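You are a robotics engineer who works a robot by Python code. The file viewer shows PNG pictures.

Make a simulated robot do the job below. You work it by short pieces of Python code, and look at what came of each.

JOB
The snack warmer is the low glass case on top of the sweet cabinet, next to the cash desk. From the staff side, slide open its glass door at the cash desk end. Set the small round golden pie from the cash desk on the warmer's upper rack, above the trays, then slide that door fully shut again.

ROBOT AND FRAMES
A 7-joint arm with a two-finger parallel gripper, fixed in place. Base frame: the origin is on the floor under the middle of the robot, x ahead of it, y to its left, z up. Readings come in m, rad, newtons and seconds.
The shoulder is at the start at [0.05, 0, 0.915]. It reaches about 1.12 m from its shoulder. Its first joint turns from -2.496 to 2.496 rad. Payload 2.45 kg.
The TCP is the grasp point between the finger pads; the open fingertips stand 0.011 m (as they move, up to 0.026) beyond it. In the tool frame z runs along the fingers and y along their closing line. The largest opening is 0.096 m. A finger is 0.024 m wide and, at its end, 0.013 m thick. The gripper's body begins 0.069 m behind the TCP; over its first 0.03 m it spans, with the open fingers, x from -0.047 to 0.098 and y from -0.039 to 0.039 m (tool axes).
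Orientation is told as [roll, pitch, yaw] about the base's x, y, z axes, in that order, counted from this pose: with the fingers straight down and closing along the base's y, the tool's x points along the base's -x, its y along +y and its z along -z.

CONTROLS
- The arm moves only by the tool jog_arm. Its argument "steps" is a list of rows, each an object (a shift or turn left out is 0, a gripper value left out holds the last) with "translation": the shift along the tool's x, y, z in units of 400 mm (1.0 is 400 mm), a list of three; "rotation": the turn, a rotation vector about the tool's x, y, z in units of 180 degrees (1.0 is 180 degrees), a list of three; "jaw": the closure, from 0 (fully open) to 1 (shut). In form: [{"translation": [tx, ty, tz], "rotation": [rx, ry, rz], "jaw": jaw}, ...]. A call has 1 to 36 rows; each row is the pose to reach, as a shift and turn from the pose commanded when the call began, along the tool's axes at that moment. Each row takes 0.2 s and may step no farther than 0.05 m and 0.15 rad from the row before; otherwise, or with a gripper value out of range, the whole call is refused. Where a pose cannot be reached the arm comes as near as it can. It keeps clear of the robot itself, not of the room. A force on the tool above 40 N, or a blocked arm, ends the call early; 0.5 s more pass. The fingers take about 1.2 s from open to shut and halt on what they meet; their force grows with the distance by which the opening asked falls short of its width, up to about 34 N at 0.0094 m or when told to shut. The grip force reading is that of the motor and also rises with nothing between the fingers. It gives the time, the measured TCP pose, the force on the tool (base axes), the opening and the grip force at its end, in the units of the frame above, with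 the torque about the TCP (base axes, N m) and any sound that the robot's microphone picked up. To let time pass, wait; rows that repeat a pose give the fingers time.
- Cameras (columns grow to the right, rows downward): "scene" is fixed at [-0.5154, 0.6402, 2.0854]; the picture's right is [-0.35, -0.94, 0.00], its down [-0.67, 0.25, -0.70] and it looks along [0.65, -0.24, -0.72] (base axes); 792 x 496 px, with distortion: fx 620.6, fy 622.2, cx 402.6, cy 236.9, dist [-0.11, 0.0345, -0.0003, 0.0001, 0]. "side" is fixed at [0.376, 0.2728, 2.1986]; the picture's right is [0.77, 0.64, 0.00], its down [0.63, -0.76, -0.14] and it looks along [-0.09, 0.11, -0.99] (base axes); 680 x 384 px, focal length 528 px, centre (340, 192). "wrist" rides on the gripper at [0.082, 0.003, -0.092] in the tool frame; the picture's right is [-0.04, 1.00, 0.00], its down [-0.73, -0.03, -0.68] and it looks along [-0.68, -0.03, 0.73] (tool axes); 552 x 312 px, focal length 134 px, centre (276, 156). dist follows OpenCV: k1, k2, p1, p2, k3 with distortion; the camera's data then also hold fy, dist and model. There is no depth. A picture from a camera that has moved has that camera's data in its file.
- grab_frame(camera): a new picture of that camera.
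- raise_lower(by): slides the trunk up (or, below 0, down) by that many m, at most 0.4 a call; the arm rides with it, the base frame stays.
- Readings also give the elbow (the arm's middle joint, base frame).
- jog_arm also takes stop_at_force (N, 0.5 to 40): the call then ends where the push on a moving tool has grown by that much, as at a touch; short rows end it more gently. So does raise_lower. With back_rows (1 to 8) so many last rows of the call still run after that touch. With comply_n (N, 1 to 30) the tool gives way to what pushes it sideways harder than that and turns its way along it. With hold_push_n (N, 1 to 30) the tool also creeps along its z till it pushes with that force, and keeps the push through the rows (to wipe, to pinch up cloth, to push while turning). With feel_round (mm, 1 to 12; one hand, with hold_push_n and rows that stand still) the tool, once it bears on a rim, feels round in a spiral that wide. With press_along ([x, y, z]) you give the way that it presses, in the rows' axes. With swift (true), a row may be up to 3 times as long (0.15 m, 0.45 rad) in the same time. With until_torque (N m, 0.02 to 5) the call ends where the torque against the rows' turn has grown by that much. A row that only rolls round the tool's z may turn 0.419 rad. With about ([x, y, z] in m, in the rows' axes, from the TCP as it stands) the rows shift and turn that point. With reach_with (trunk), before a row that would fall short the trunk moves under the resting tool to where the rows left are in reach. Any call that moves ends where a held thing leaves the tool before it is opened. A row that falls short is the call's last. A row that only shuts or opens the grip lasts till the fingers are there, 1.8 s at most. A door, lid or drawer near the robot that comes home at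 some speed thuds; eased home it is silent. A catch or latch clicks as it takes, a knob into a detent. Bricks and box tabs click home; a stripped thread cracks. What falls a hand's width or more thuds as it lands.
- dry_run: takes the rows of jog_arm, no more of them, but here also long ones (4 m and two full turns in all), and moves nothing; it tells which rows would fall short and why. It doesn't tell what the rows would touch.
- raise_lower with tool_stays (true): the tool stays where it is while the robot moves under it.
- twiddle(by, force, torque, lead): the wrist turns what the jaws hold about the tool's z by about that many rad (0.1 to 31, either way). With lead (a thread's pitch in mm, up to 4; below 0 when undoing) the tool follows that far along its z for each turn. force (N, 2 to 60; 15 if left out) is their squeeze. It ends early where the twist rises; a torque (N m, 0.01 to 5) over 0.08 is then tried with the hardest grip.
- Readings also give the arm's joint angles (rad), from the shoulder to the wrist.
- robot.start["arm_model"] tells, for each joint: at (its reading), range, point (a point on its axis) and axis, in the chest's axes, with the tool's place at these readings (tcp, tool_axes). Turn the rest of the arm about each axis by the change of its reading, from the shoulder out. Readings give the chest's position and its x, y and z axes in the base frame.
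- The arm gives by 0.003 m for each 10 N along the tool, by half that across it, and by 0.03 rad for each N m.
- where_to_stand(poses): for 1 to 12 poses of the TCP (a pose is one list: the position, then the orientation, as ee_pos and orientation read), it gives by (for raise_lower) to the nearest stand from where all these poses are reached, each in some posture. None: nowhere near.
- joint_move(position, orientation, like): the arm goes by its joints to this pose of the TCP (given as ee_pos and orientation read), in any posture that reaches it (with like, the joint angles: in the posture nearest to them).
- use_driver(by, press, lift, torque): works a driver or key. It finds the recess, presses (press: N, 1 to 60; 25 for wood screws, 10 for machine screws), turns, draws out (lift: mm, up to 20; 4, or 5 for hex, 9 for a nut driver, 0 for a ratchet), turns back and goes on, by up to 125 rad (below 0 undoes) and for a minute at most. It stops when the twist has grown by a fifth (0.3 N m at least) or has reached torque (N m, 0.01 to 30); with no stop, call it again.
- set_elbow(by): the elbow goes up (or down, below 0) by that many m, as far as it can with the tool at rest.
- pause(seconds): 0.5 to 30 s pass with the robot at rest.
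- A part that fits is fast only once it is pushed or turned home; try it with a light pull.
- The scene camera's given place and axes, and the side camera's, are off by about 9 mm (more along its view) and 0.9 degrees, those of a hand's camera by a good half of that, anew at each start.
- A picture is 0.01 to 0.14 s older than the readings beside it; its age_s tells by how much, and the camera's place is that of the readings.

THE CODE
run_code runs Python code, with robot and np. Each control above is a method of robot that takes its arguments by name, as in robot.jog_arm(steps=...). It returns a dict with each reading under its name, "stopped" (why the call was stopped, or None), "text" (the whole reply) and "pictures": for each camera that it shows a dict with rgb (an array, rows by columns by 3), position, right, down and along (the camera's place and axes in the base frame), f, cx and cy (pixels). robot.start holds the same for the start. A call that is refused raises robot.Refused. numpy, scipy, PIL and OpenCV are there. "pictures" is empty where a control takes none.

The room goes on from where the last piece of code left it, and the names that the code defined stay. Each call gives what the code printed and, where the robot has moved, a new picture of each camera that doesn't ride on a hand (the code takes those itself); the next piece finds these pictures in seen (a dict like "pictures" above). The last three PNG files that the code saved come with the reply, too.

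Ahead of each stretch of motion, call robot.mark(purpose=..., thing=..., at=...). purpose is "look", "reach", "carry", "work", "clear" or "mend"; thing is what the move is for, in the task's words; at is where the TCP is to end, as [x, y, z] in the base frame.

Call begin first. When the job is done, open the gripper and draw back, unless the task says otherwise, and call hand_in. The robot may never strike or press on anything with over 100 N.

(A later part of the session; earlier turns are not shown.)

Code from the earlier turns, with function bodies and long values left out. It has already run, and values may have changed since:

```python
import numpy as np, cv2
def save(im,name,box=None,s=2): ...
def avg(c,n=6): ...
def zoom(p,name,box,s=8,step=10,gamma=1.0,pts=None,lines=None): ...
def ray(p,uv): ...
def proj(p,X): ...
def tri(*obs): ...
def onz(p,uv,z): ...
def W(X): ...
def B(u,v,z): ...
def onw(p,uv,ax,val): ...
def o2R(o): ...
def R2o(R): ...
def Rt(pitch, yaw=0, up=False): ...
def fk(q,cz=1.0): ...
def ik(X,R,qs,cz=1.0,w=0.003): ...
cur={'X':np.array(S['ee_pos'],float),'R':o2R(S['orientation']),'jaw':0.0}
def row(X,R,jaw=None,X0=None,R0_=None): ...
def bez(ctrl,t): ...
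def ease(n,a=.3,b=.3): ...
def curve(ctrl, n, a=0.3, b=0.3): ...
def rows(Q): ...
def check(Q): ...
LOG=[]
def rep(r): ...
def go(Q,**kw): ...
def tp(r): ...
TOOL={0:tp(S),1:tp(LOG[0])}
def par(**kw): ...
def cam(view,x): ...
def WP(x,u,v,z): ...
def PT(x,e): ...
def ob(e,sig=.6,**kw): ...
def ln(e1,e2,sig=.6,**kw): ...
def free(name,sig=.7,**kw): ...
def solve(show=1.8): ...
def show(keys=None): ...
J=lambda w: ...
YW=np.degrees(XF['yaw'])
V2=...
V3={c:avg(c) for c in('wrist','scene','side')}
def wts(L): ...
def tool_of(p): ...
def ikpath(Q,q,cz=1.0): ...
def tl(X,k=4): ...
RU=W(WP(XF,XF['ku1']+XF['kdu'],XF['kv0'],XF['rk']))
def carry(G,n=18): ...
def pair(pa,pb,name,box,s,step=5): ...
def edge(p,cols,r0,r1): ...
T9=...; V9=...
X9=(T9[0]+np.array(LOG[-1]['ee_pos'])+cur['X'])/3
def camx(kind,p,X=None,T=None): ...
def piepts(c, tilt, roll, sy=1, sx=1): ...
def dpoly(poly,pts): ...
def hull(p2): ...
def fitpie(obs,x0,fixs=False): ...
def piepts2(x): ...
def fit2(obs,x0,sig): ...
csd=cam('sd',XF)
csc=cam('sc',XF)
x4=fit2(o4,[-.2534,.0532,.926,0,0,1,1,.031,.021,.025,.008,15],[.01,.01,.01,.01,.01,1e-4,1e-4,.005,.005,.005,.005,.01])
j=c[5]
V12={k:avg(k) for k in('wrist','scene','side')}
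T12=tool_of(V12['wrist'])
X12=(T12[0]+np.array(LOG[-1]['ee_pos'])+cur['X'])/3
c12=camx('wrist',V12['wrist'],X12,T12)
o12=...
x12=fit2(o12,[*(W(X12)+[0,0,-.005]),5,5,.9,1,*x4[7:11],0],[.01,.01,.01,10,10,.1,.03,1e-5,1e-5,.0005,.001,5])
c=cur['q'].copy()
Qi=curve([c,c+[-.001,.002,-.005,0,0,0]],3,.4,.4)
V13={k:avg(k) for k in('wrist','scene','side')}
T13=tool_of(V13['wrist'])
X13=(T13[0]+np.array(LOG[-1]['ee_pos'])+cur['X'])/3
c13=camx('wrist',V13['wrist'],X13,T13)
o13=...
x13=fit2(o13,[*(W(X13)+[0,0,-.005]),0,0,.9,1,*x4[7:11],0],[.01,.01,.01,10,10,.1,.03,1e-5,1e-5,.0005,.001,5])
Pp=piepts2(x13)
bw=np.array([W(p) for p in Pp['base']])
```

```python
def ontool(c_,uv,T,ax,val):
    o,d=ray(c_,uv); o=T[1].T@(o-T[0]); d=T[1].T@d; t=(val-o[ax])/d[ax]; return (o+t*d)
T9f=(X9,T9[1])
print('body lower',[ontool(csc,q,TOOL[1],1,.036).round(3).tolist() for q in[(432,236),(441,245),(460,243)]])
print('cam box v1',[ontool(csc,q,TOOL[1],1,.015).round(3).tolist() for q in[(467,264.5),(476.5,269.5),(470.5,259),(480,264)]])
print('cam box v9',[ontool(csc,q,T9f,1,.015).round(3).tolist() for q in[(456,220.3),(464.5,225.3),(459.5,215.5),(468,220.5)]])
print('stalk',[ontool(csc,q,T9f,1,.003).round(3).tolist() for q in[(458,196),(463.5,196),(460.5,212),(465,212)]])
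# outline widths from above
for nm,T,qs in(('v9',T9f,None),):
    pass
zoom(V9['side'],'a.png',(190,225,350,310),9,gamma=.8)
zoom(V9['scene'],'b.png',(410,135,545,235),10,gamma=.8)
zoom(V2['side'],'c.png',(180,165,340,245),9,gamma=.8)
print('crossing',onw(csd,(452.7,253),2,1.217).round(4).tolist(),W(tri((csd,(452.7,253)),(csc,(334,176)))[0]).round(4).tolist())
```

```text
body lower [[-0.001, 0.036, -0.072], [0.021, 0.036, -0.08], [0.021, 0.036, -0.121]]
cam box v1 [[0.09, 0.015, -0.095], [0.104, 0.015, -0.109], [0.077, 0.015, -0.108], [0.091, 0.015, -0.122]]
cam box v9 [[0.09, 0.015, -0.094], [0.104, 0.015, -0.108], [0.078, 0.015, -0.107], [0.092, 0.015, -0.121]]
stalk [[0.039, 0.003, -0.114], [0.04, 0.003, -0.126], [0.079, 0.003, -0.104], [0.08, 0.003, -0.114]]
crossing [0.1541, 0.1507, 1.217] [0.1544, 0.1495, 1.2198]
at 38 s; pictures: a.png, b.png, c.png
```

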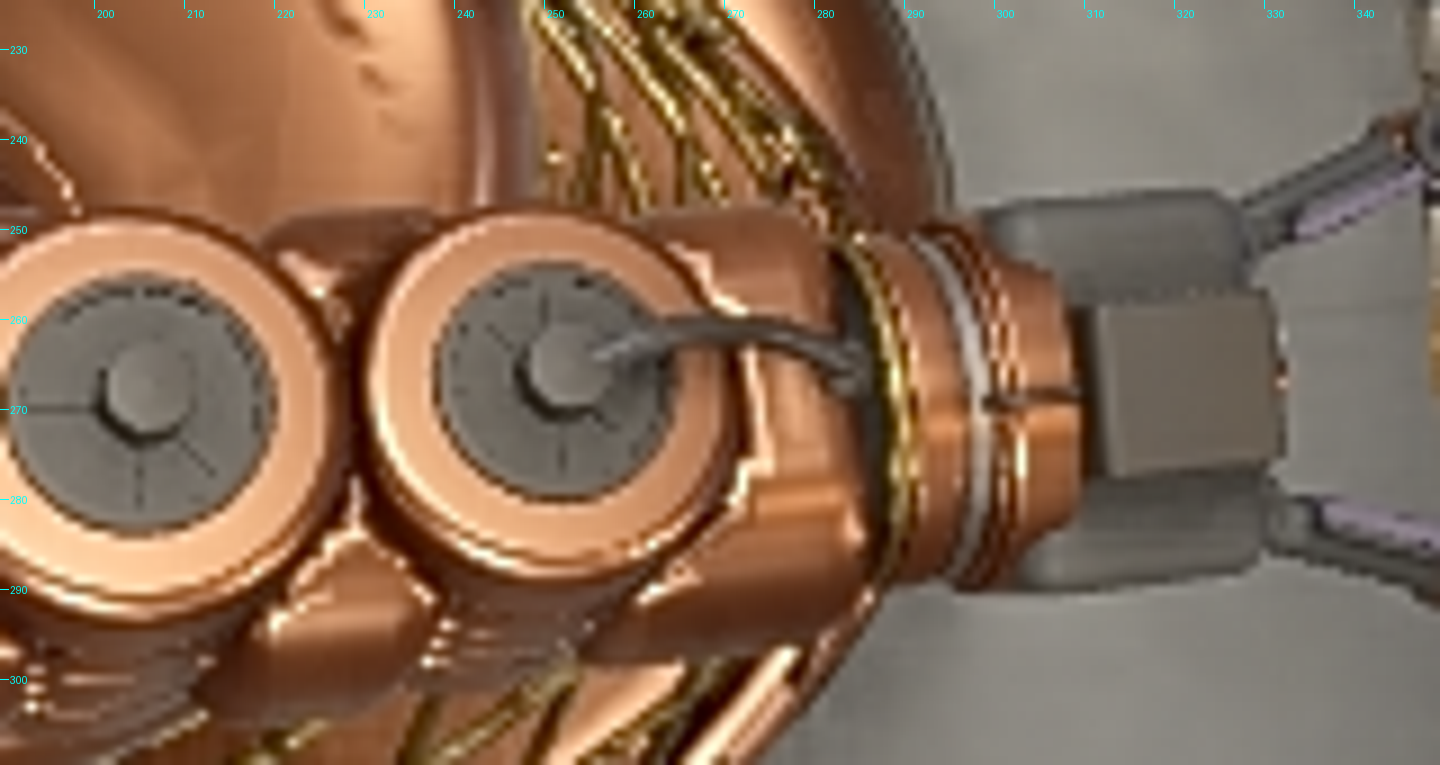

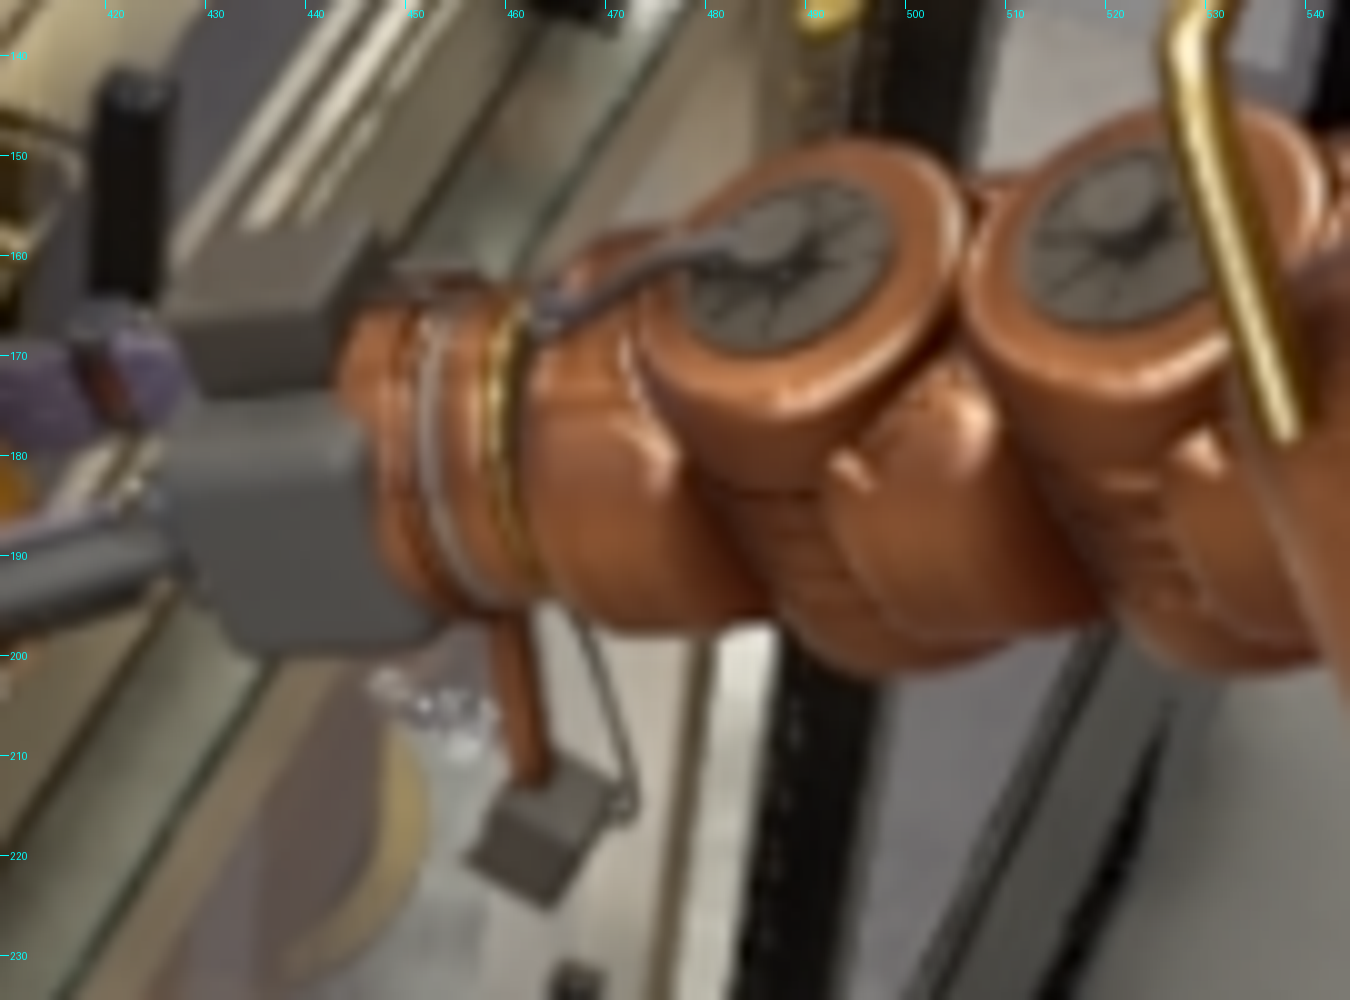

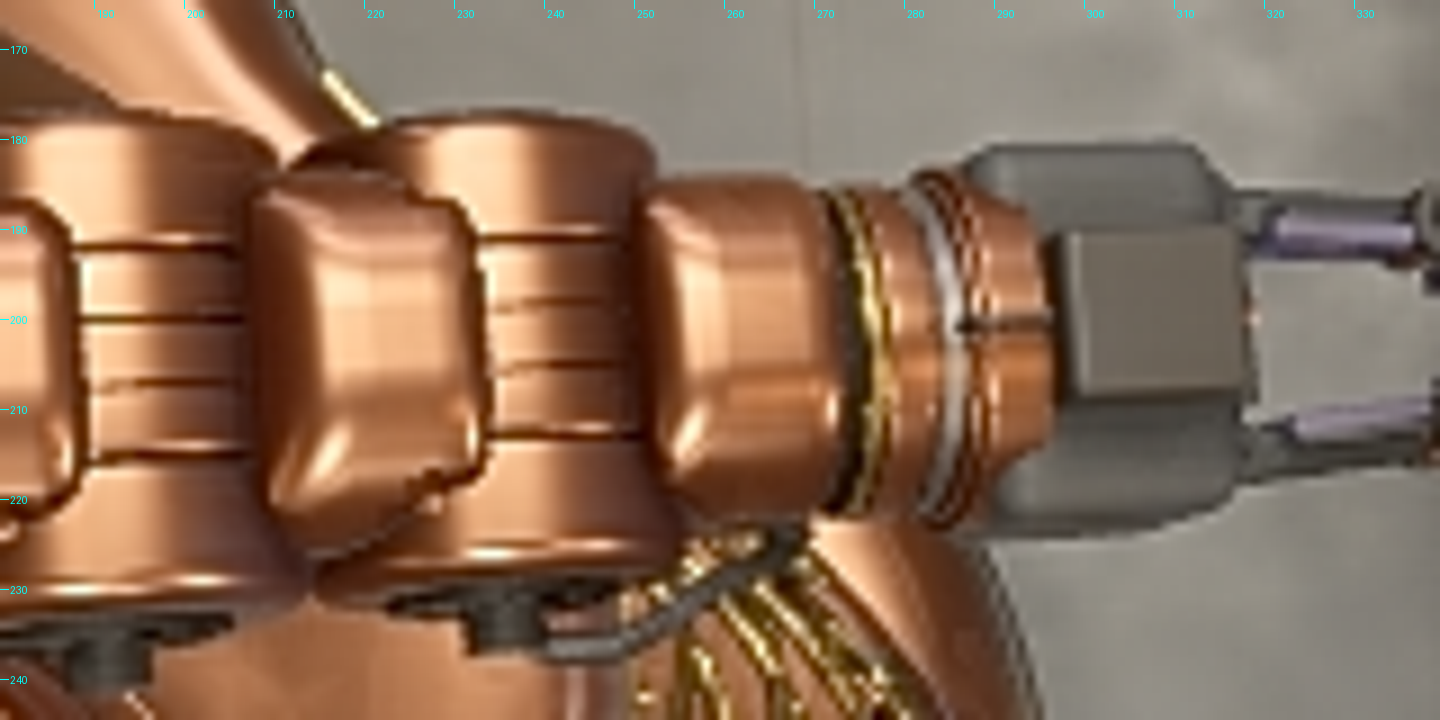

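```python
c=cur['q'].copy()
Qx=curve([c,[.1527,.070,1.261,24,YW,j],[.153,.09,1.257,15,YW,j],[.1535,.135,1.258,15,YW,j],[.1538,.1505,1.260,15,YW,j],[.1538,.1505,1.2475,15,YW,j]],20,.15,.2); Qx[:,5]=j
top=np.array([[-.047,-.075],[-.047,-.115],[-.04,-.116],[-.04,-.177],[-.047,-.178],[-.047,-.25]])
top=np.vstack([np.linspace(top[i],top[i+1],30) for i in range(len(top)-1)])
low=np.array([[.03,-.069],[.03,-.11],[.04,-.11],[.072,-.098],[.085,-.085],[.105,-.105]]); low=np.vstack([np.linspace(low[i],low[i+1],30) for i in range(len(low)-1)])
pt=(Pp['base']-X13)@T13[1]
def outline(q,L):
    R=Rt(q[3],q[4]); X=B(*q[:3])+np.outer(L[:,0],R[:,0])+np.outer(L[:,1],R[:,2]); return np.array([W(x) for x in X])
def boxd(Pw,v0,v1,z0,z1): return np.hypot(np.maximum(0,np.maximum(v0-Pw[:,1],Pw[:,1]-v1)),np.maximum(0,np.maximum(z0-Pw[:,2],Pw[:,2]-z1))).min()
for q in Qx:
    pz=(B(*q[:3])+pt@Rt(q[3],q[4]).T)[:,2].min()
    print(q[:4],'bar %.3f rack %.3f pie %.4f'%(boxd(outline(q,top),-.003,.36,1.348,1.36),boxd(outline(q,low),.054,.35,1.213,1.22),pz-1.22))
Qo=curve([Qx[-1],[.1538,-.06,1.256,20,YW,j]],8)
print(robot.dry_run(steps=rows(np.vstack([Qx,Qo])))['text'])
```

```text
[ 0.153  0.07   1.25  24.838] bar 0.011 rack 0.068 pie 0.0012
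[ 0.153  0.071  1.253 24.118] bar 0.009 rack 0.067 pie 0.0036
[ 0.153  0.074  1.255 22.991] bar 0.008 rack 0.065 pie 0.0051
[ 0.153  0.078  1.256 21.872] bar 0.008 rack 0.061 pie 0.0058
[ 0.153  0.083  1.257 20.85 ] bar 0.008 rack 0.057 pie 0.0061
[ 0.153  0.087  1.257 19.925] bar 0.008 rack 0.053 pie 0.0062
[ 0.153  0.092  1.258 19.093] bar 0.008 rack 0.049 pie 0.0062
[ 0.153  0.097  1.258 18.35 ] bar 0.009 rack 0.044 pie 0.0061
[ 0.153  0.102  1.258 17.69 ] bar 0.010 rack 0.040 pie 0.0059
[ 0.153  0.108  1.258 17.109] bar 0.011 rack 0.036 pie 0.0057
[ 0.153  0.113  1.258 16.604] bar 0.012 rack 0.033 pie 0.0055
[ 0.153  0.118  1.258 16.172] bar 0.013 rack 0.030 pie 0.0053
[ 0.153  0.124  1.258 15.809] bar 0.012 rack 0.028 pie 0.0050
[ 0.153  0.13   1.257 15.513] bar 0.012 rack 0.027 pie 0.0047
[ 0.154  0.135  1.257 15.284] bar 0.012 rack 0.026 pie 0.0041
[ 0.154  0.141  1.256 15.121] bar 0.011 rack 0.024 pie 0.0033
[ 0.154  0.146  1.254 15.028] bar 0.011 rack 0.020 pie 0.0016
[ 0.154  0.15   1.252 15.002] bar 0.009 rack 0.018 pie -0.0013
[ 0.154  0.15   1.249 15.   ] bar 0.010 rack 0.017 pie -0.0043
[ 0.154  0.15   1.248 15.   ] bar 0.011 rack 0.016 pie -0.0054
would fall short: row 28 (row 28: joint 4 at its end (1 is at the shoulder); short by 0.011 m and 0.0 rad; the last pose is in reach with the trunk moved by -0.05 m; with reach_with the robot looks for a place from which the rows are in reach)
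at 38 s; pictures: scene, side
```

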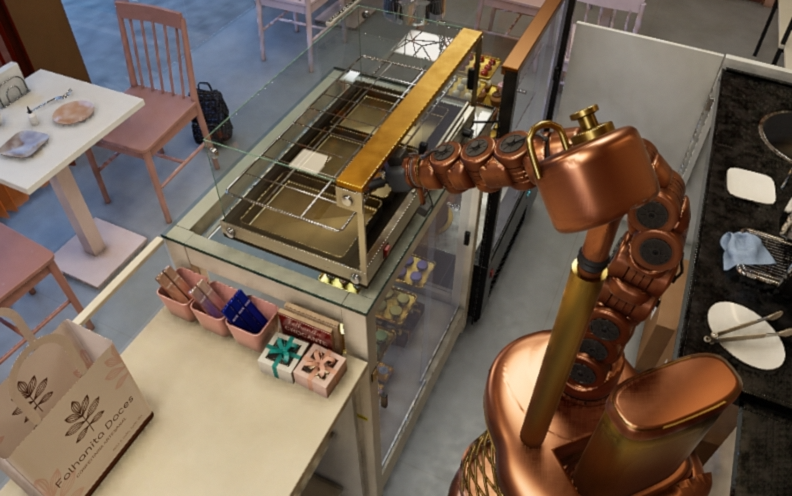

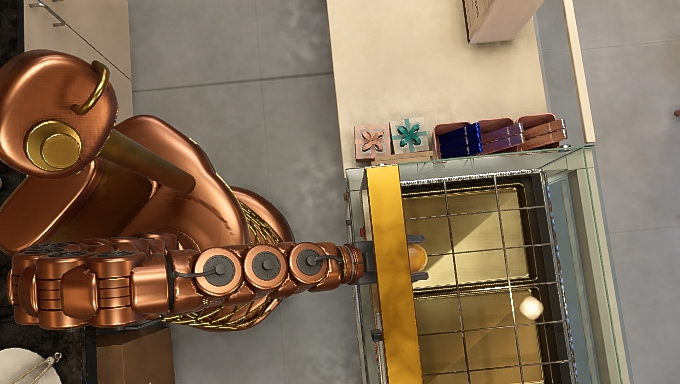

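```python
robot.mark(purpose='carry',thing="set the small round golden pie on a wire crossing of the warmer's upper rack",at=B(*Qx[-1,:3]).tolist())
r=go(Qx,stop_at_force=7)
V14={k:avg(k) for k in('wrist','scene','side')}; T14=tool_of(V14['wrist']); print(W(T14[0]).round(4).tolist())
zoom(V14['wrist'],'a.png',(195,70,360,190),9,step=5,gamma=.6)
zoom(V14['side'],'b.png',(405,215,495,295),12,gamma=.9)
zoom(V14['scene'],'c.png',(300,130,460,230),9,gamma=.9)
```

```text
t 42.2 stopped None | W [0.1528, 0.1509, 1.2477] pitch 15.3 yaw -0.2 roll 0.1 F [-0.917  0.64   2.1  ] M [0.05, 0.0, 0.01] w 0.0532 gf 2.9
 q [-0.934, 0.003, 0.424, 0.508, -2.492, 0.162, 1.735] elbow [ 0.244 -0.293  1.383] chest [-0.0002, -0.0002, 0.9999] []
[0.1543, 0.1505, 1.2466]
at 42 s; pictures: scene, side, a.png, b.png, c.png
```

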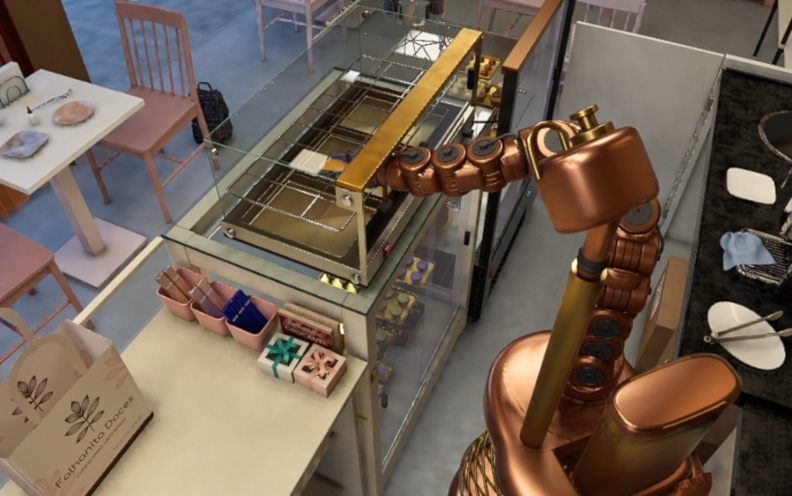

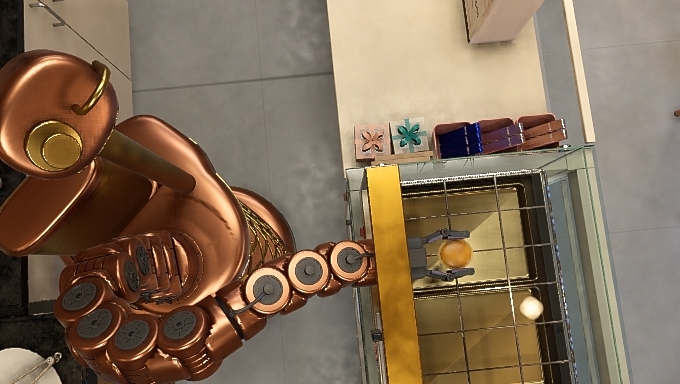

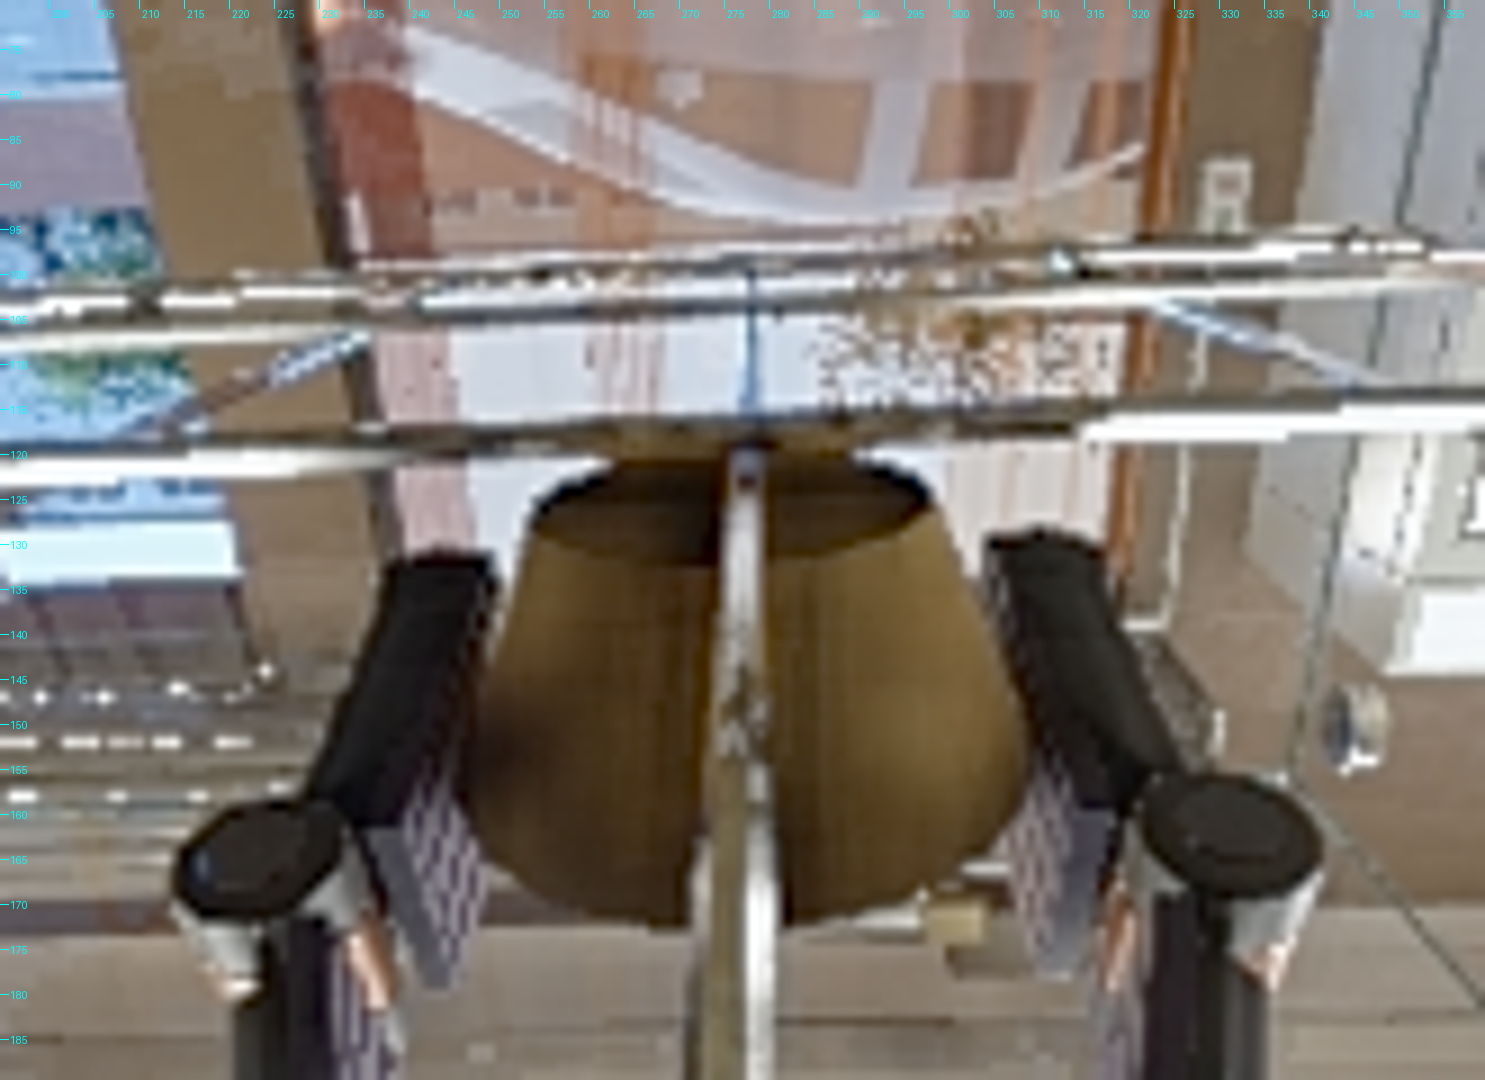

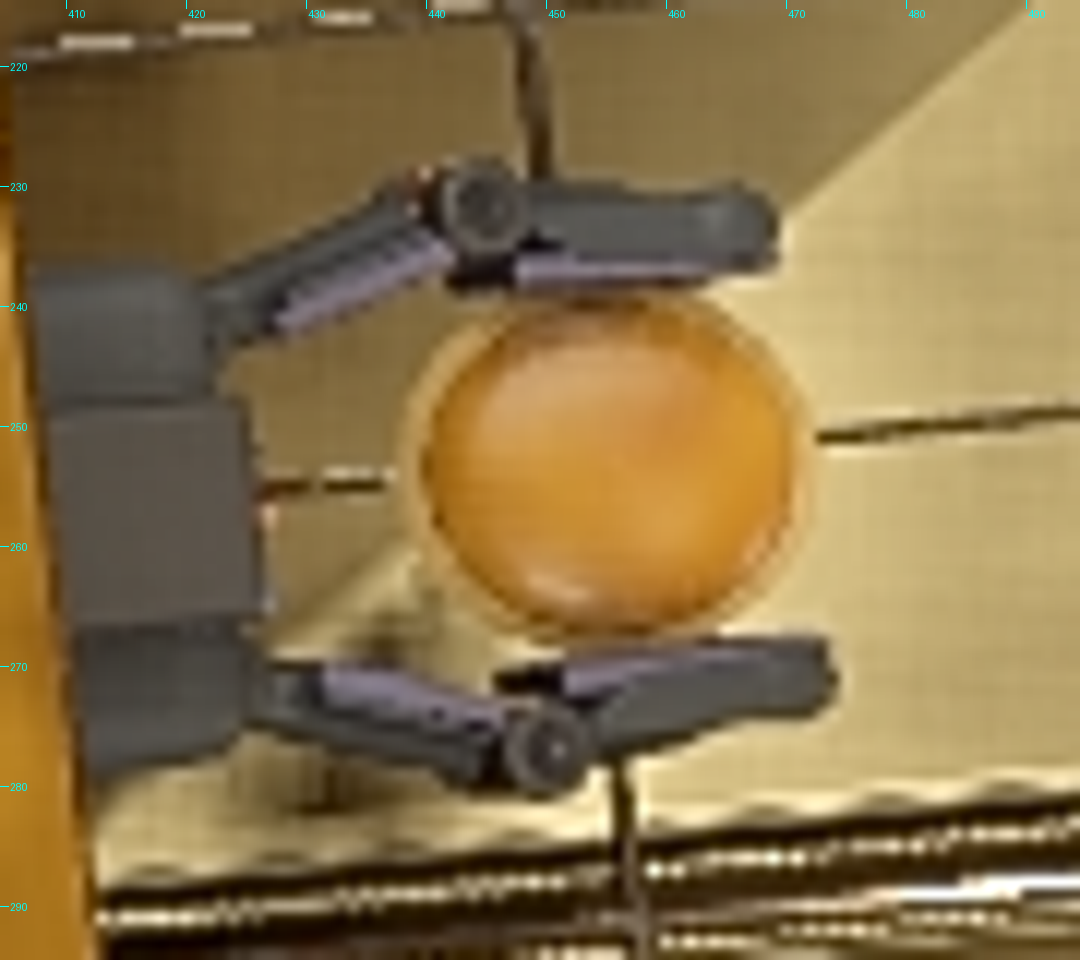

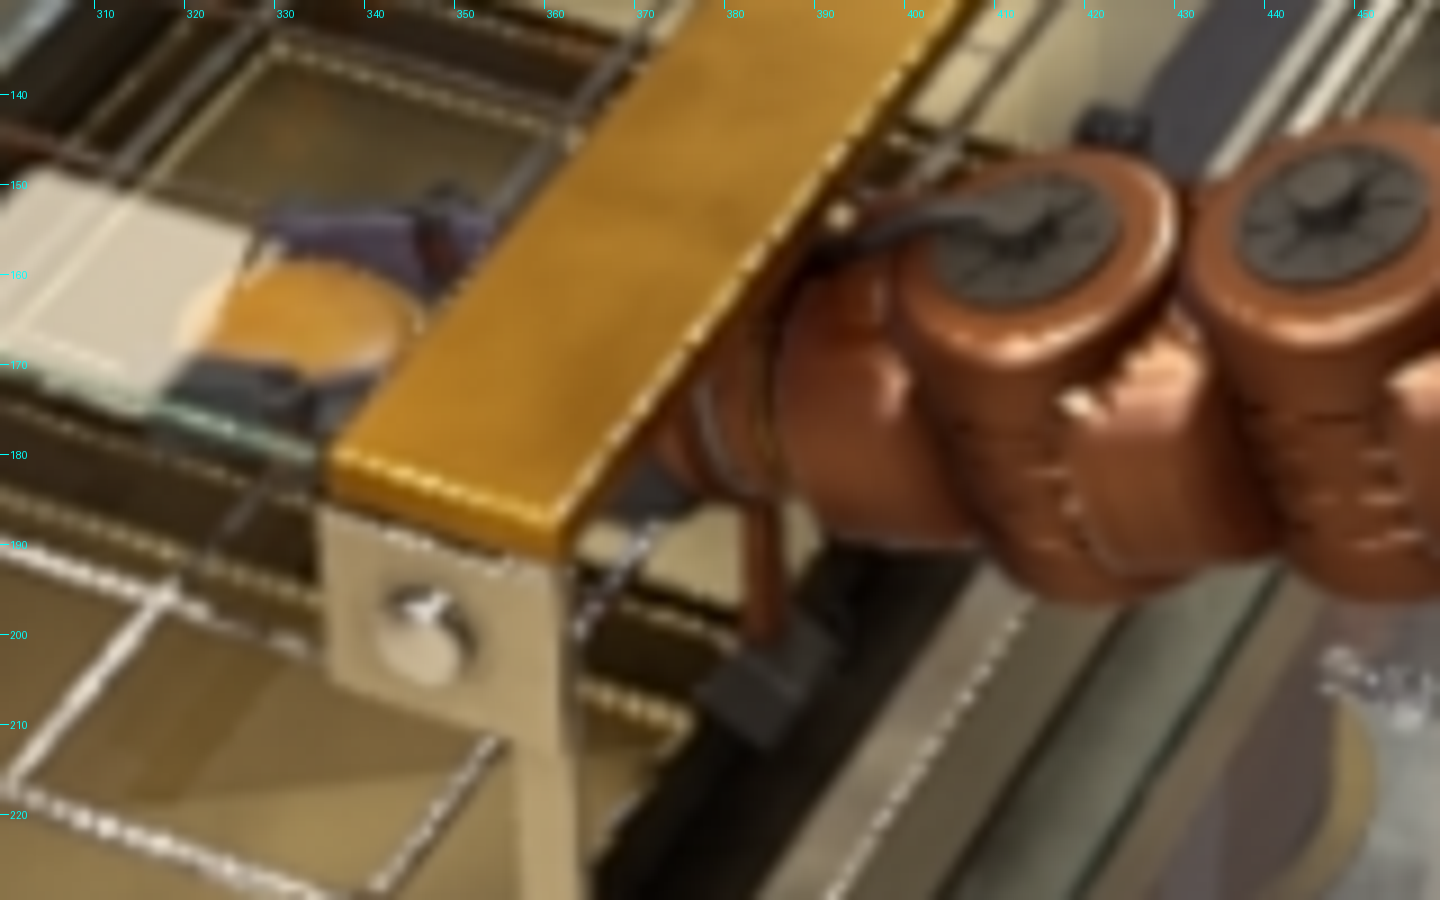

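```python
c=cur['q'].copy(); c[5]=J(.076)
robot.mark(purpose='clear',thing="let go of the small round golden pie on the warmer's upper rack",at=B(*c[:3]).tolist())
r=go(np.array([c]))
V15={k:avg(k) for k in('wrist','scene','side')}; T15=tool_of(V15['wrist']); print(W(T15[0]).round(4).tolist())
zoom(V15['wrist'],'a.png',(195,70,360,190),9,step=5,gamma=.6)
zoom(V15['side'],'b.png',(405,215,495,295),12,gamma=.9)
```

```text
t 42.9 stopped None | W [0.1539, 0.1514, 1.2468] pitch 15.3 yaw -0.2 roll 0.1 F [-0.071 -0.07  -0.4  ] M [0.0, 0.0, -0.01] w 0.0759 gf 0.1
 q [-0.935, 0.003, 0.426, 0.508, -2.494, 0.164, 1.733] elbow [ 0.244 -0.293  1.384] chest [-0.0001, -0.0002, 0.9999] []
[0.1544, 0.1506, 1.2456]
at 43 s; pictures: scene, side, a.png, b.png
```

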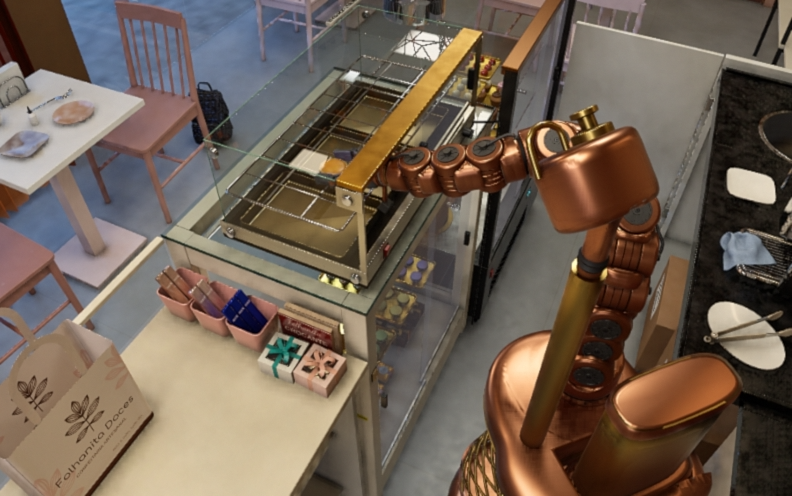

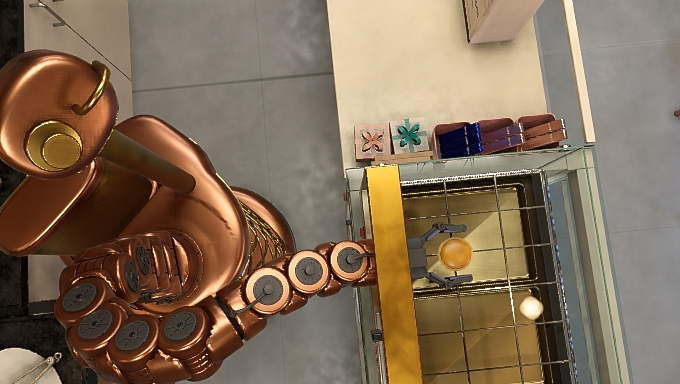

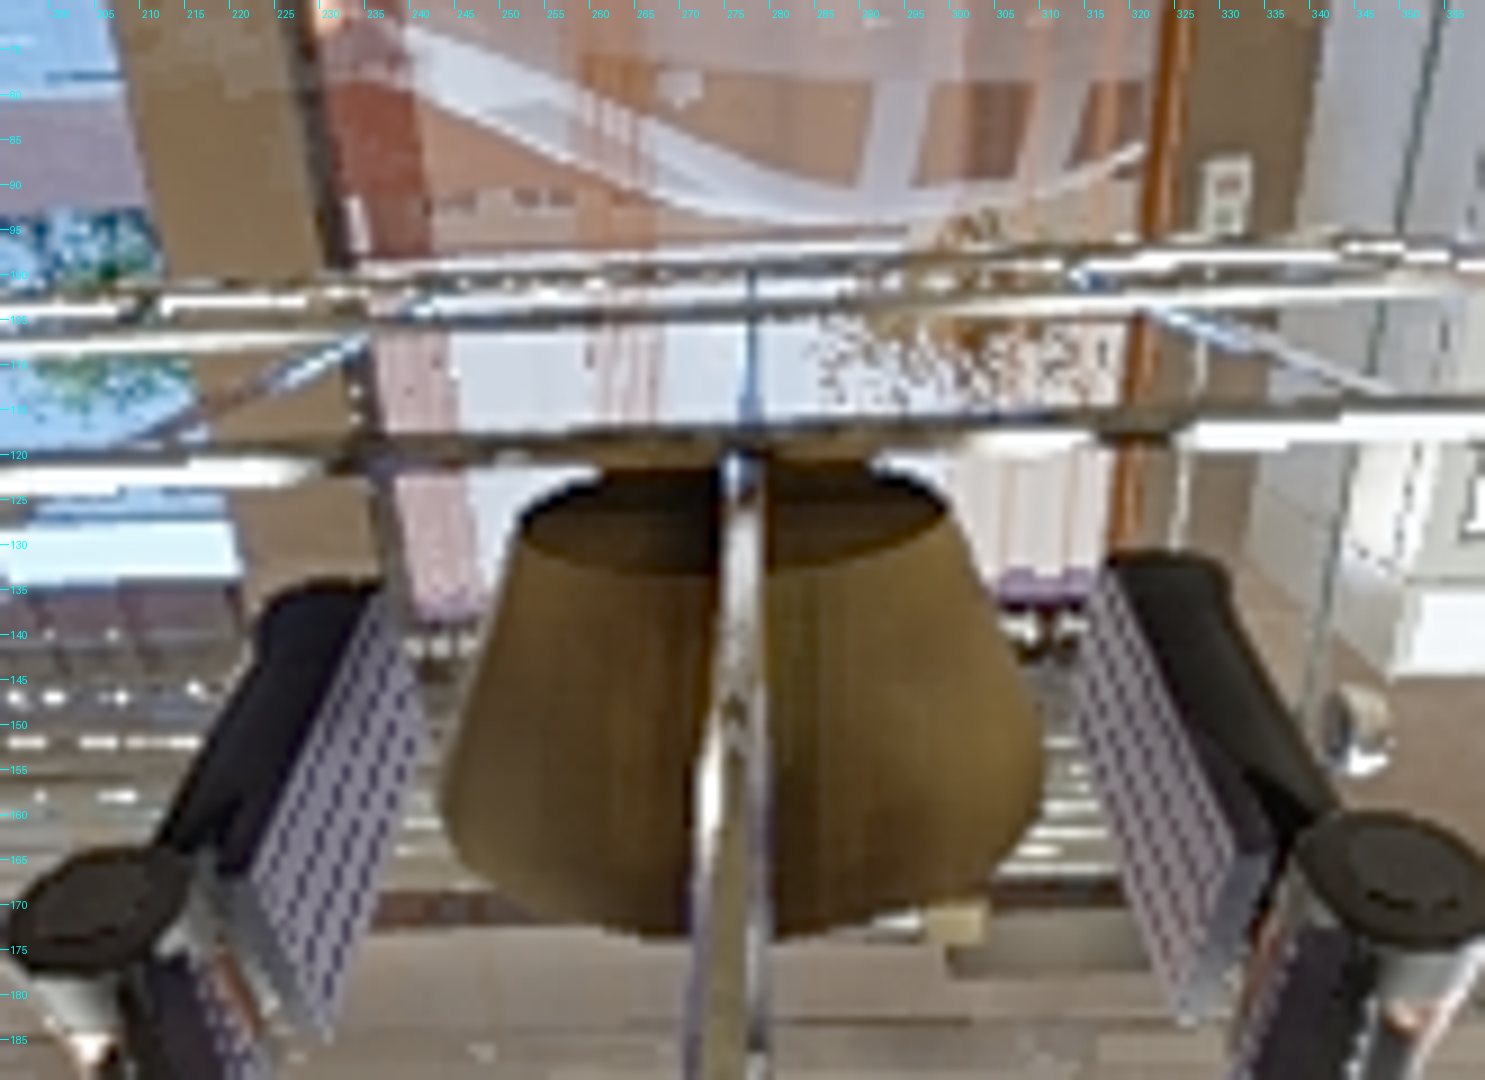

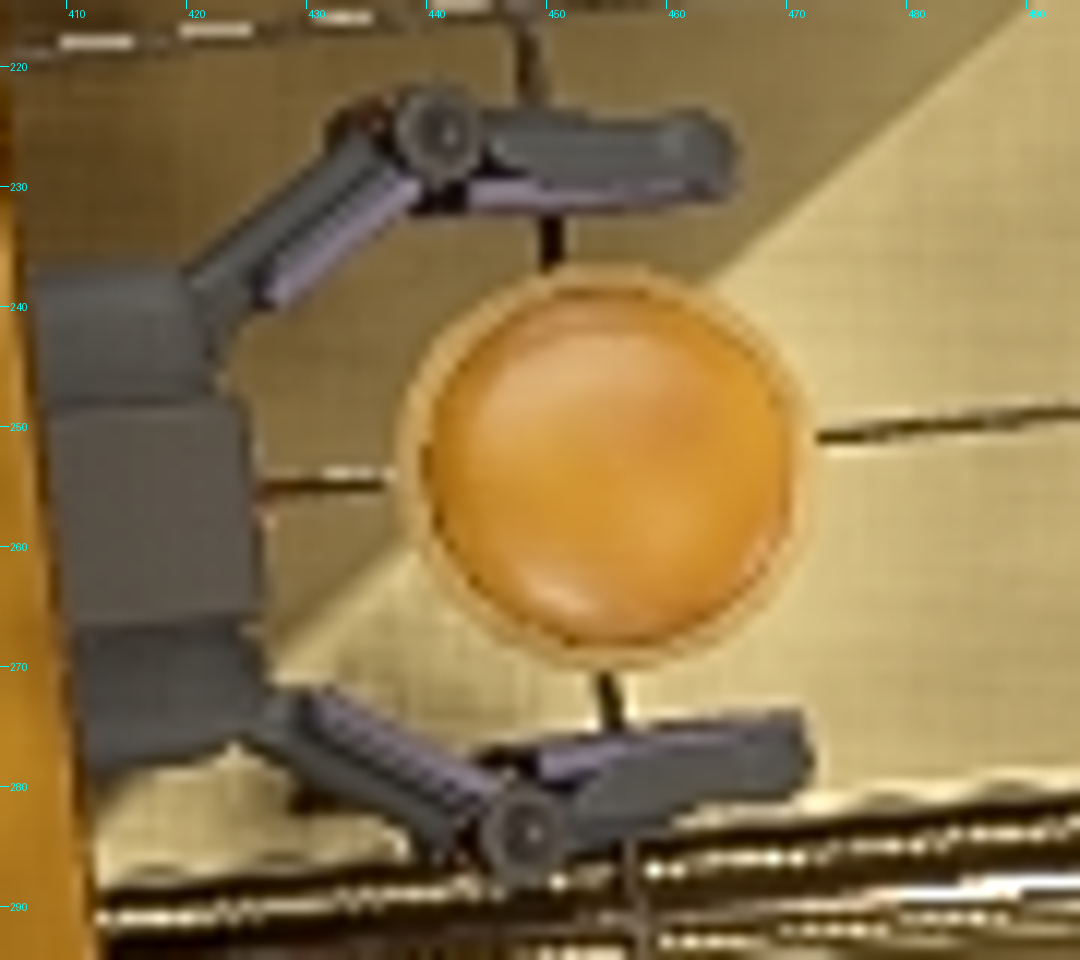

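```python
zoom(V15['side'],'a.png',(360,300,395,350),20,step=5,gamma=.6)
zoom(V3['side'],'b.png',(360,300,395,350),20,step=5,gamma=.6)
c=cur['q'].copy()
H1=[.2800,-.0315,1.2525,24,YW,c[5]]
Qr=curve([c,[.154,.05,1.252,14,YW,c[5]],[.153,-.03,1.252,24,YW,c[5]],[.15,-.10,1.262,30,YW,c[5]],[.22,-.10,1.265,29,YW,c[5]],[.283,-.085,1.262,26,YW,c[5]],[.280,-.075,1.258,25,YW,c[5]],H1],22,.25,.35)
Qr[:,5]=np.where(Qr[:,1]<.05,J(.03),c[5])
for q in Qr: print(q,'bar %.3f rack %.3f'%(boxd(outline(q,top),-.003,.36,1.348,1.36),boxd(outline(q,low),.054,.35,1.213,1.22)))
Qs=curve([Qr[-1],[.04,-.030,1.2525,24,YW,c[5]]],12)
print(robot.dry_run(steps=rows(np.vstack([Qr,Qs])))['text'])
```

```text
[ 0.154  0.147  1.248 14.974 -0.267  0.208] bar 0.013 rack 0.016
[ 0.154  0.139  1.248 14.945 -0.267  0.208] bar 0.020 rack 0.017
[ 0.154  0.125  1.249 15.031 -0.267  0.208] bar 0.023 rack 0.018
[ 0.154  0.107  1.249 15.36  -0.267  0.208] bar 0.023 rack 0.028
[ 0.154  0.088  1.25  15.999 -0.267  0.208] bar 0.022 rack 0.046
[ 0.154  0.067  1.251 16.92  -0.267  0.208] bar 0.026 rack 0.066
[ 0.155  0.046  1.252 18.057 -0.267  0.688] bar 0.029 rack 0.086
[ 0.156  0.026  1.253 19.361 -0.267  0.688] bar 0.037 rack 0.107
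[ 0.158  0.006  1.254 20.789 -0.267  0.688] bar 0.051 rack 0.127
[ 0.162 -0.014  1.255 22.292 -0.267  0.688] bar 0.066 rack 0.148
[ 0.168 -0.034  1.257 23.803 -0.267  0.688] bar 0.083 rack 0.167
[ 0.177 -0.052  1.258 25.213 -0.267  0.688] bar 0.098 rack 0.186
[ 0.19  -0.067  1.26  26.343 -0.267  0.688] bar 0.111 rack 0.201
[ 0.208 -0.078  1.261 26.987 -0.267  0.688] bar 0.121 rack 0.212
[ 0.228 -0.083  1.261 27.06  -0.267  0.688] bar 0.126 rack 0.217
[ 0.249 -0.082  1.261 26.644 -0.267  0.688] bar 0.125 rack 0.215
[ 0.266 -0.075  1.259 25.896 -0.267  0.688] bar 0.120 rack 0.208
[ 0.276 -0.063  1.257 25.072 -0.267  0.688] bar 0.109 rack 0.196
[ 0.28  -0.05   1.255 24.511 -0.267  0.688] bar 0.097 rack 0.183
[ 0.28  -0.04   1.254 24.205 -0.267  0.688] bar 0.088 rack 0.173
[ 0.28  -0.034  1.253 24.049 -0.267  0.688] bar 0.083 rack 0.166
[ 0.28  -0.032  1.252 24.    -0.267  0.688] bar 0.081 rack 0.164
every row is in reach
at 43 s; pictures: scene, side, a.png, b.png
```

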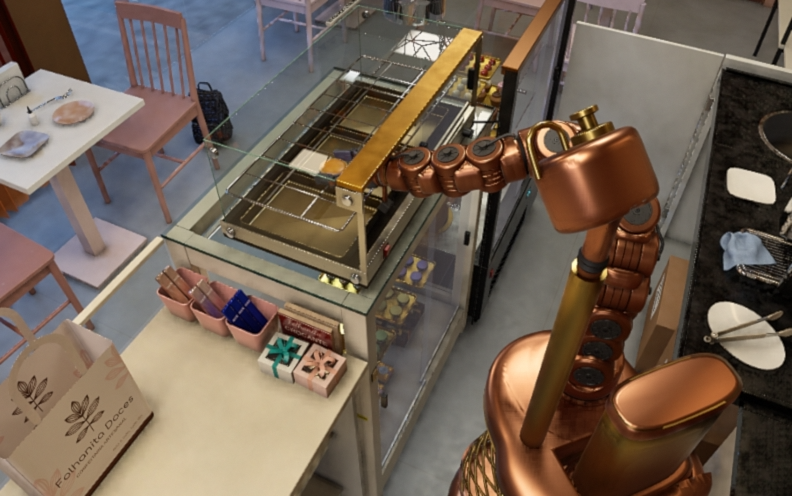

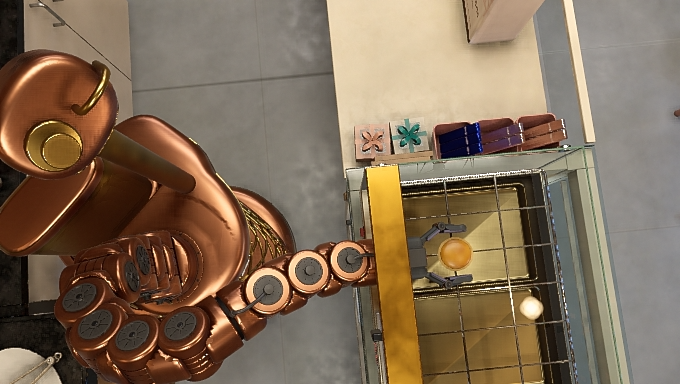

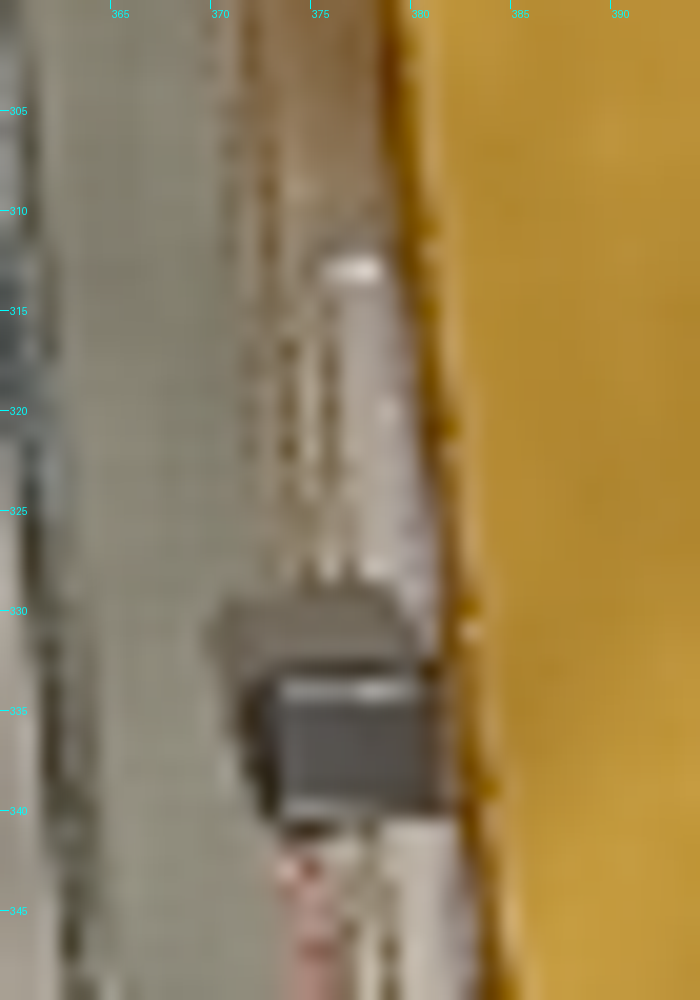

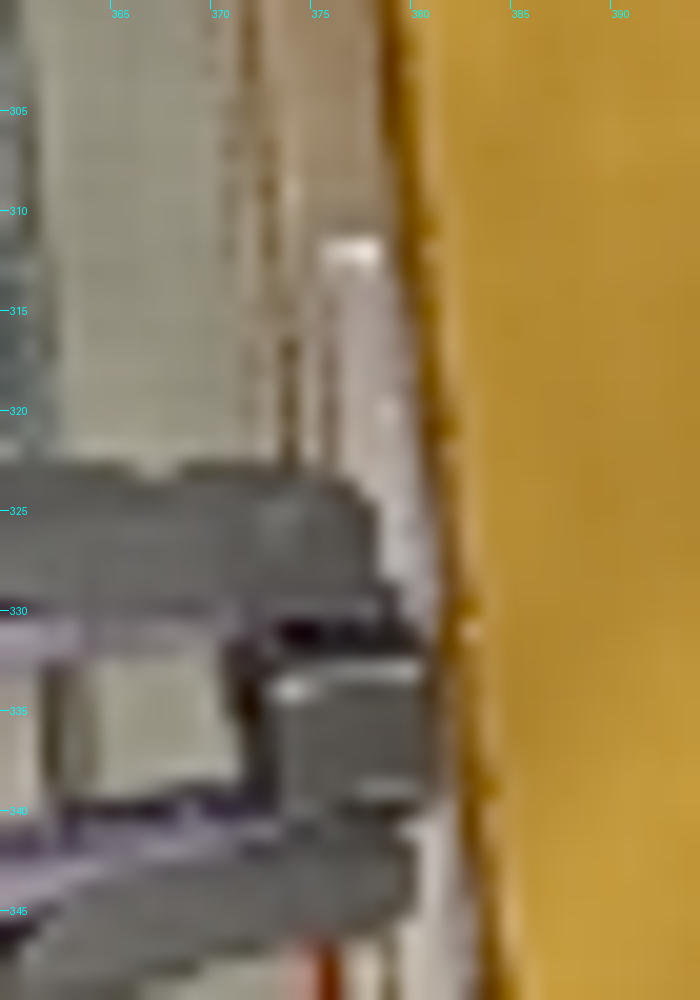

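```python
Qr[-6:,0]+=np.linspace(0,.001,6)
Qr2=np.vstack([Qr,np.r_[Qr[-1,:5],J(.007)]]); check(Qr2)
robot.mark(purpose='reach',thing="handle of the warmer's glass door at the cash desk end",at=B(*Qr2[-1,:3]).tolist())
r=go(Qr2)
V16={k:avg(k) for k in('wrist','scene','side')}; T16=tool_of(V16['wrist']); print(W(T16[0]).round(4).tolist())
zoom(V16['wrist'],'a.png',(0,0,552,312),2.8,step=20,gamma=.75)
zoom(V16['side'],'b.png',(320,225,490,370),8,gamma=.9)
```

```text
max step 0.020869558907951544 0.026367495344238597
t 48.9 stopped None | W [0.281, -0.0308, 1.2521] pitch 24.2 yaw -0.4 roll -0.1 F [-0.644 -2.048  0.8  ] M [0.05, 0.0, 0.01] w 0.014 gf 20.6
 q [-0.155, -0.091, 0.209, 0.574, -2.162, -0.101, 1.59] elbow [ 0.217 -0.462  1.445] chest [0.0003, 0.0, 1.0004] []
[0.2809, -0.0302, 1.2521]
at 49 s; pictures: scene, side, a.png, b.png
```

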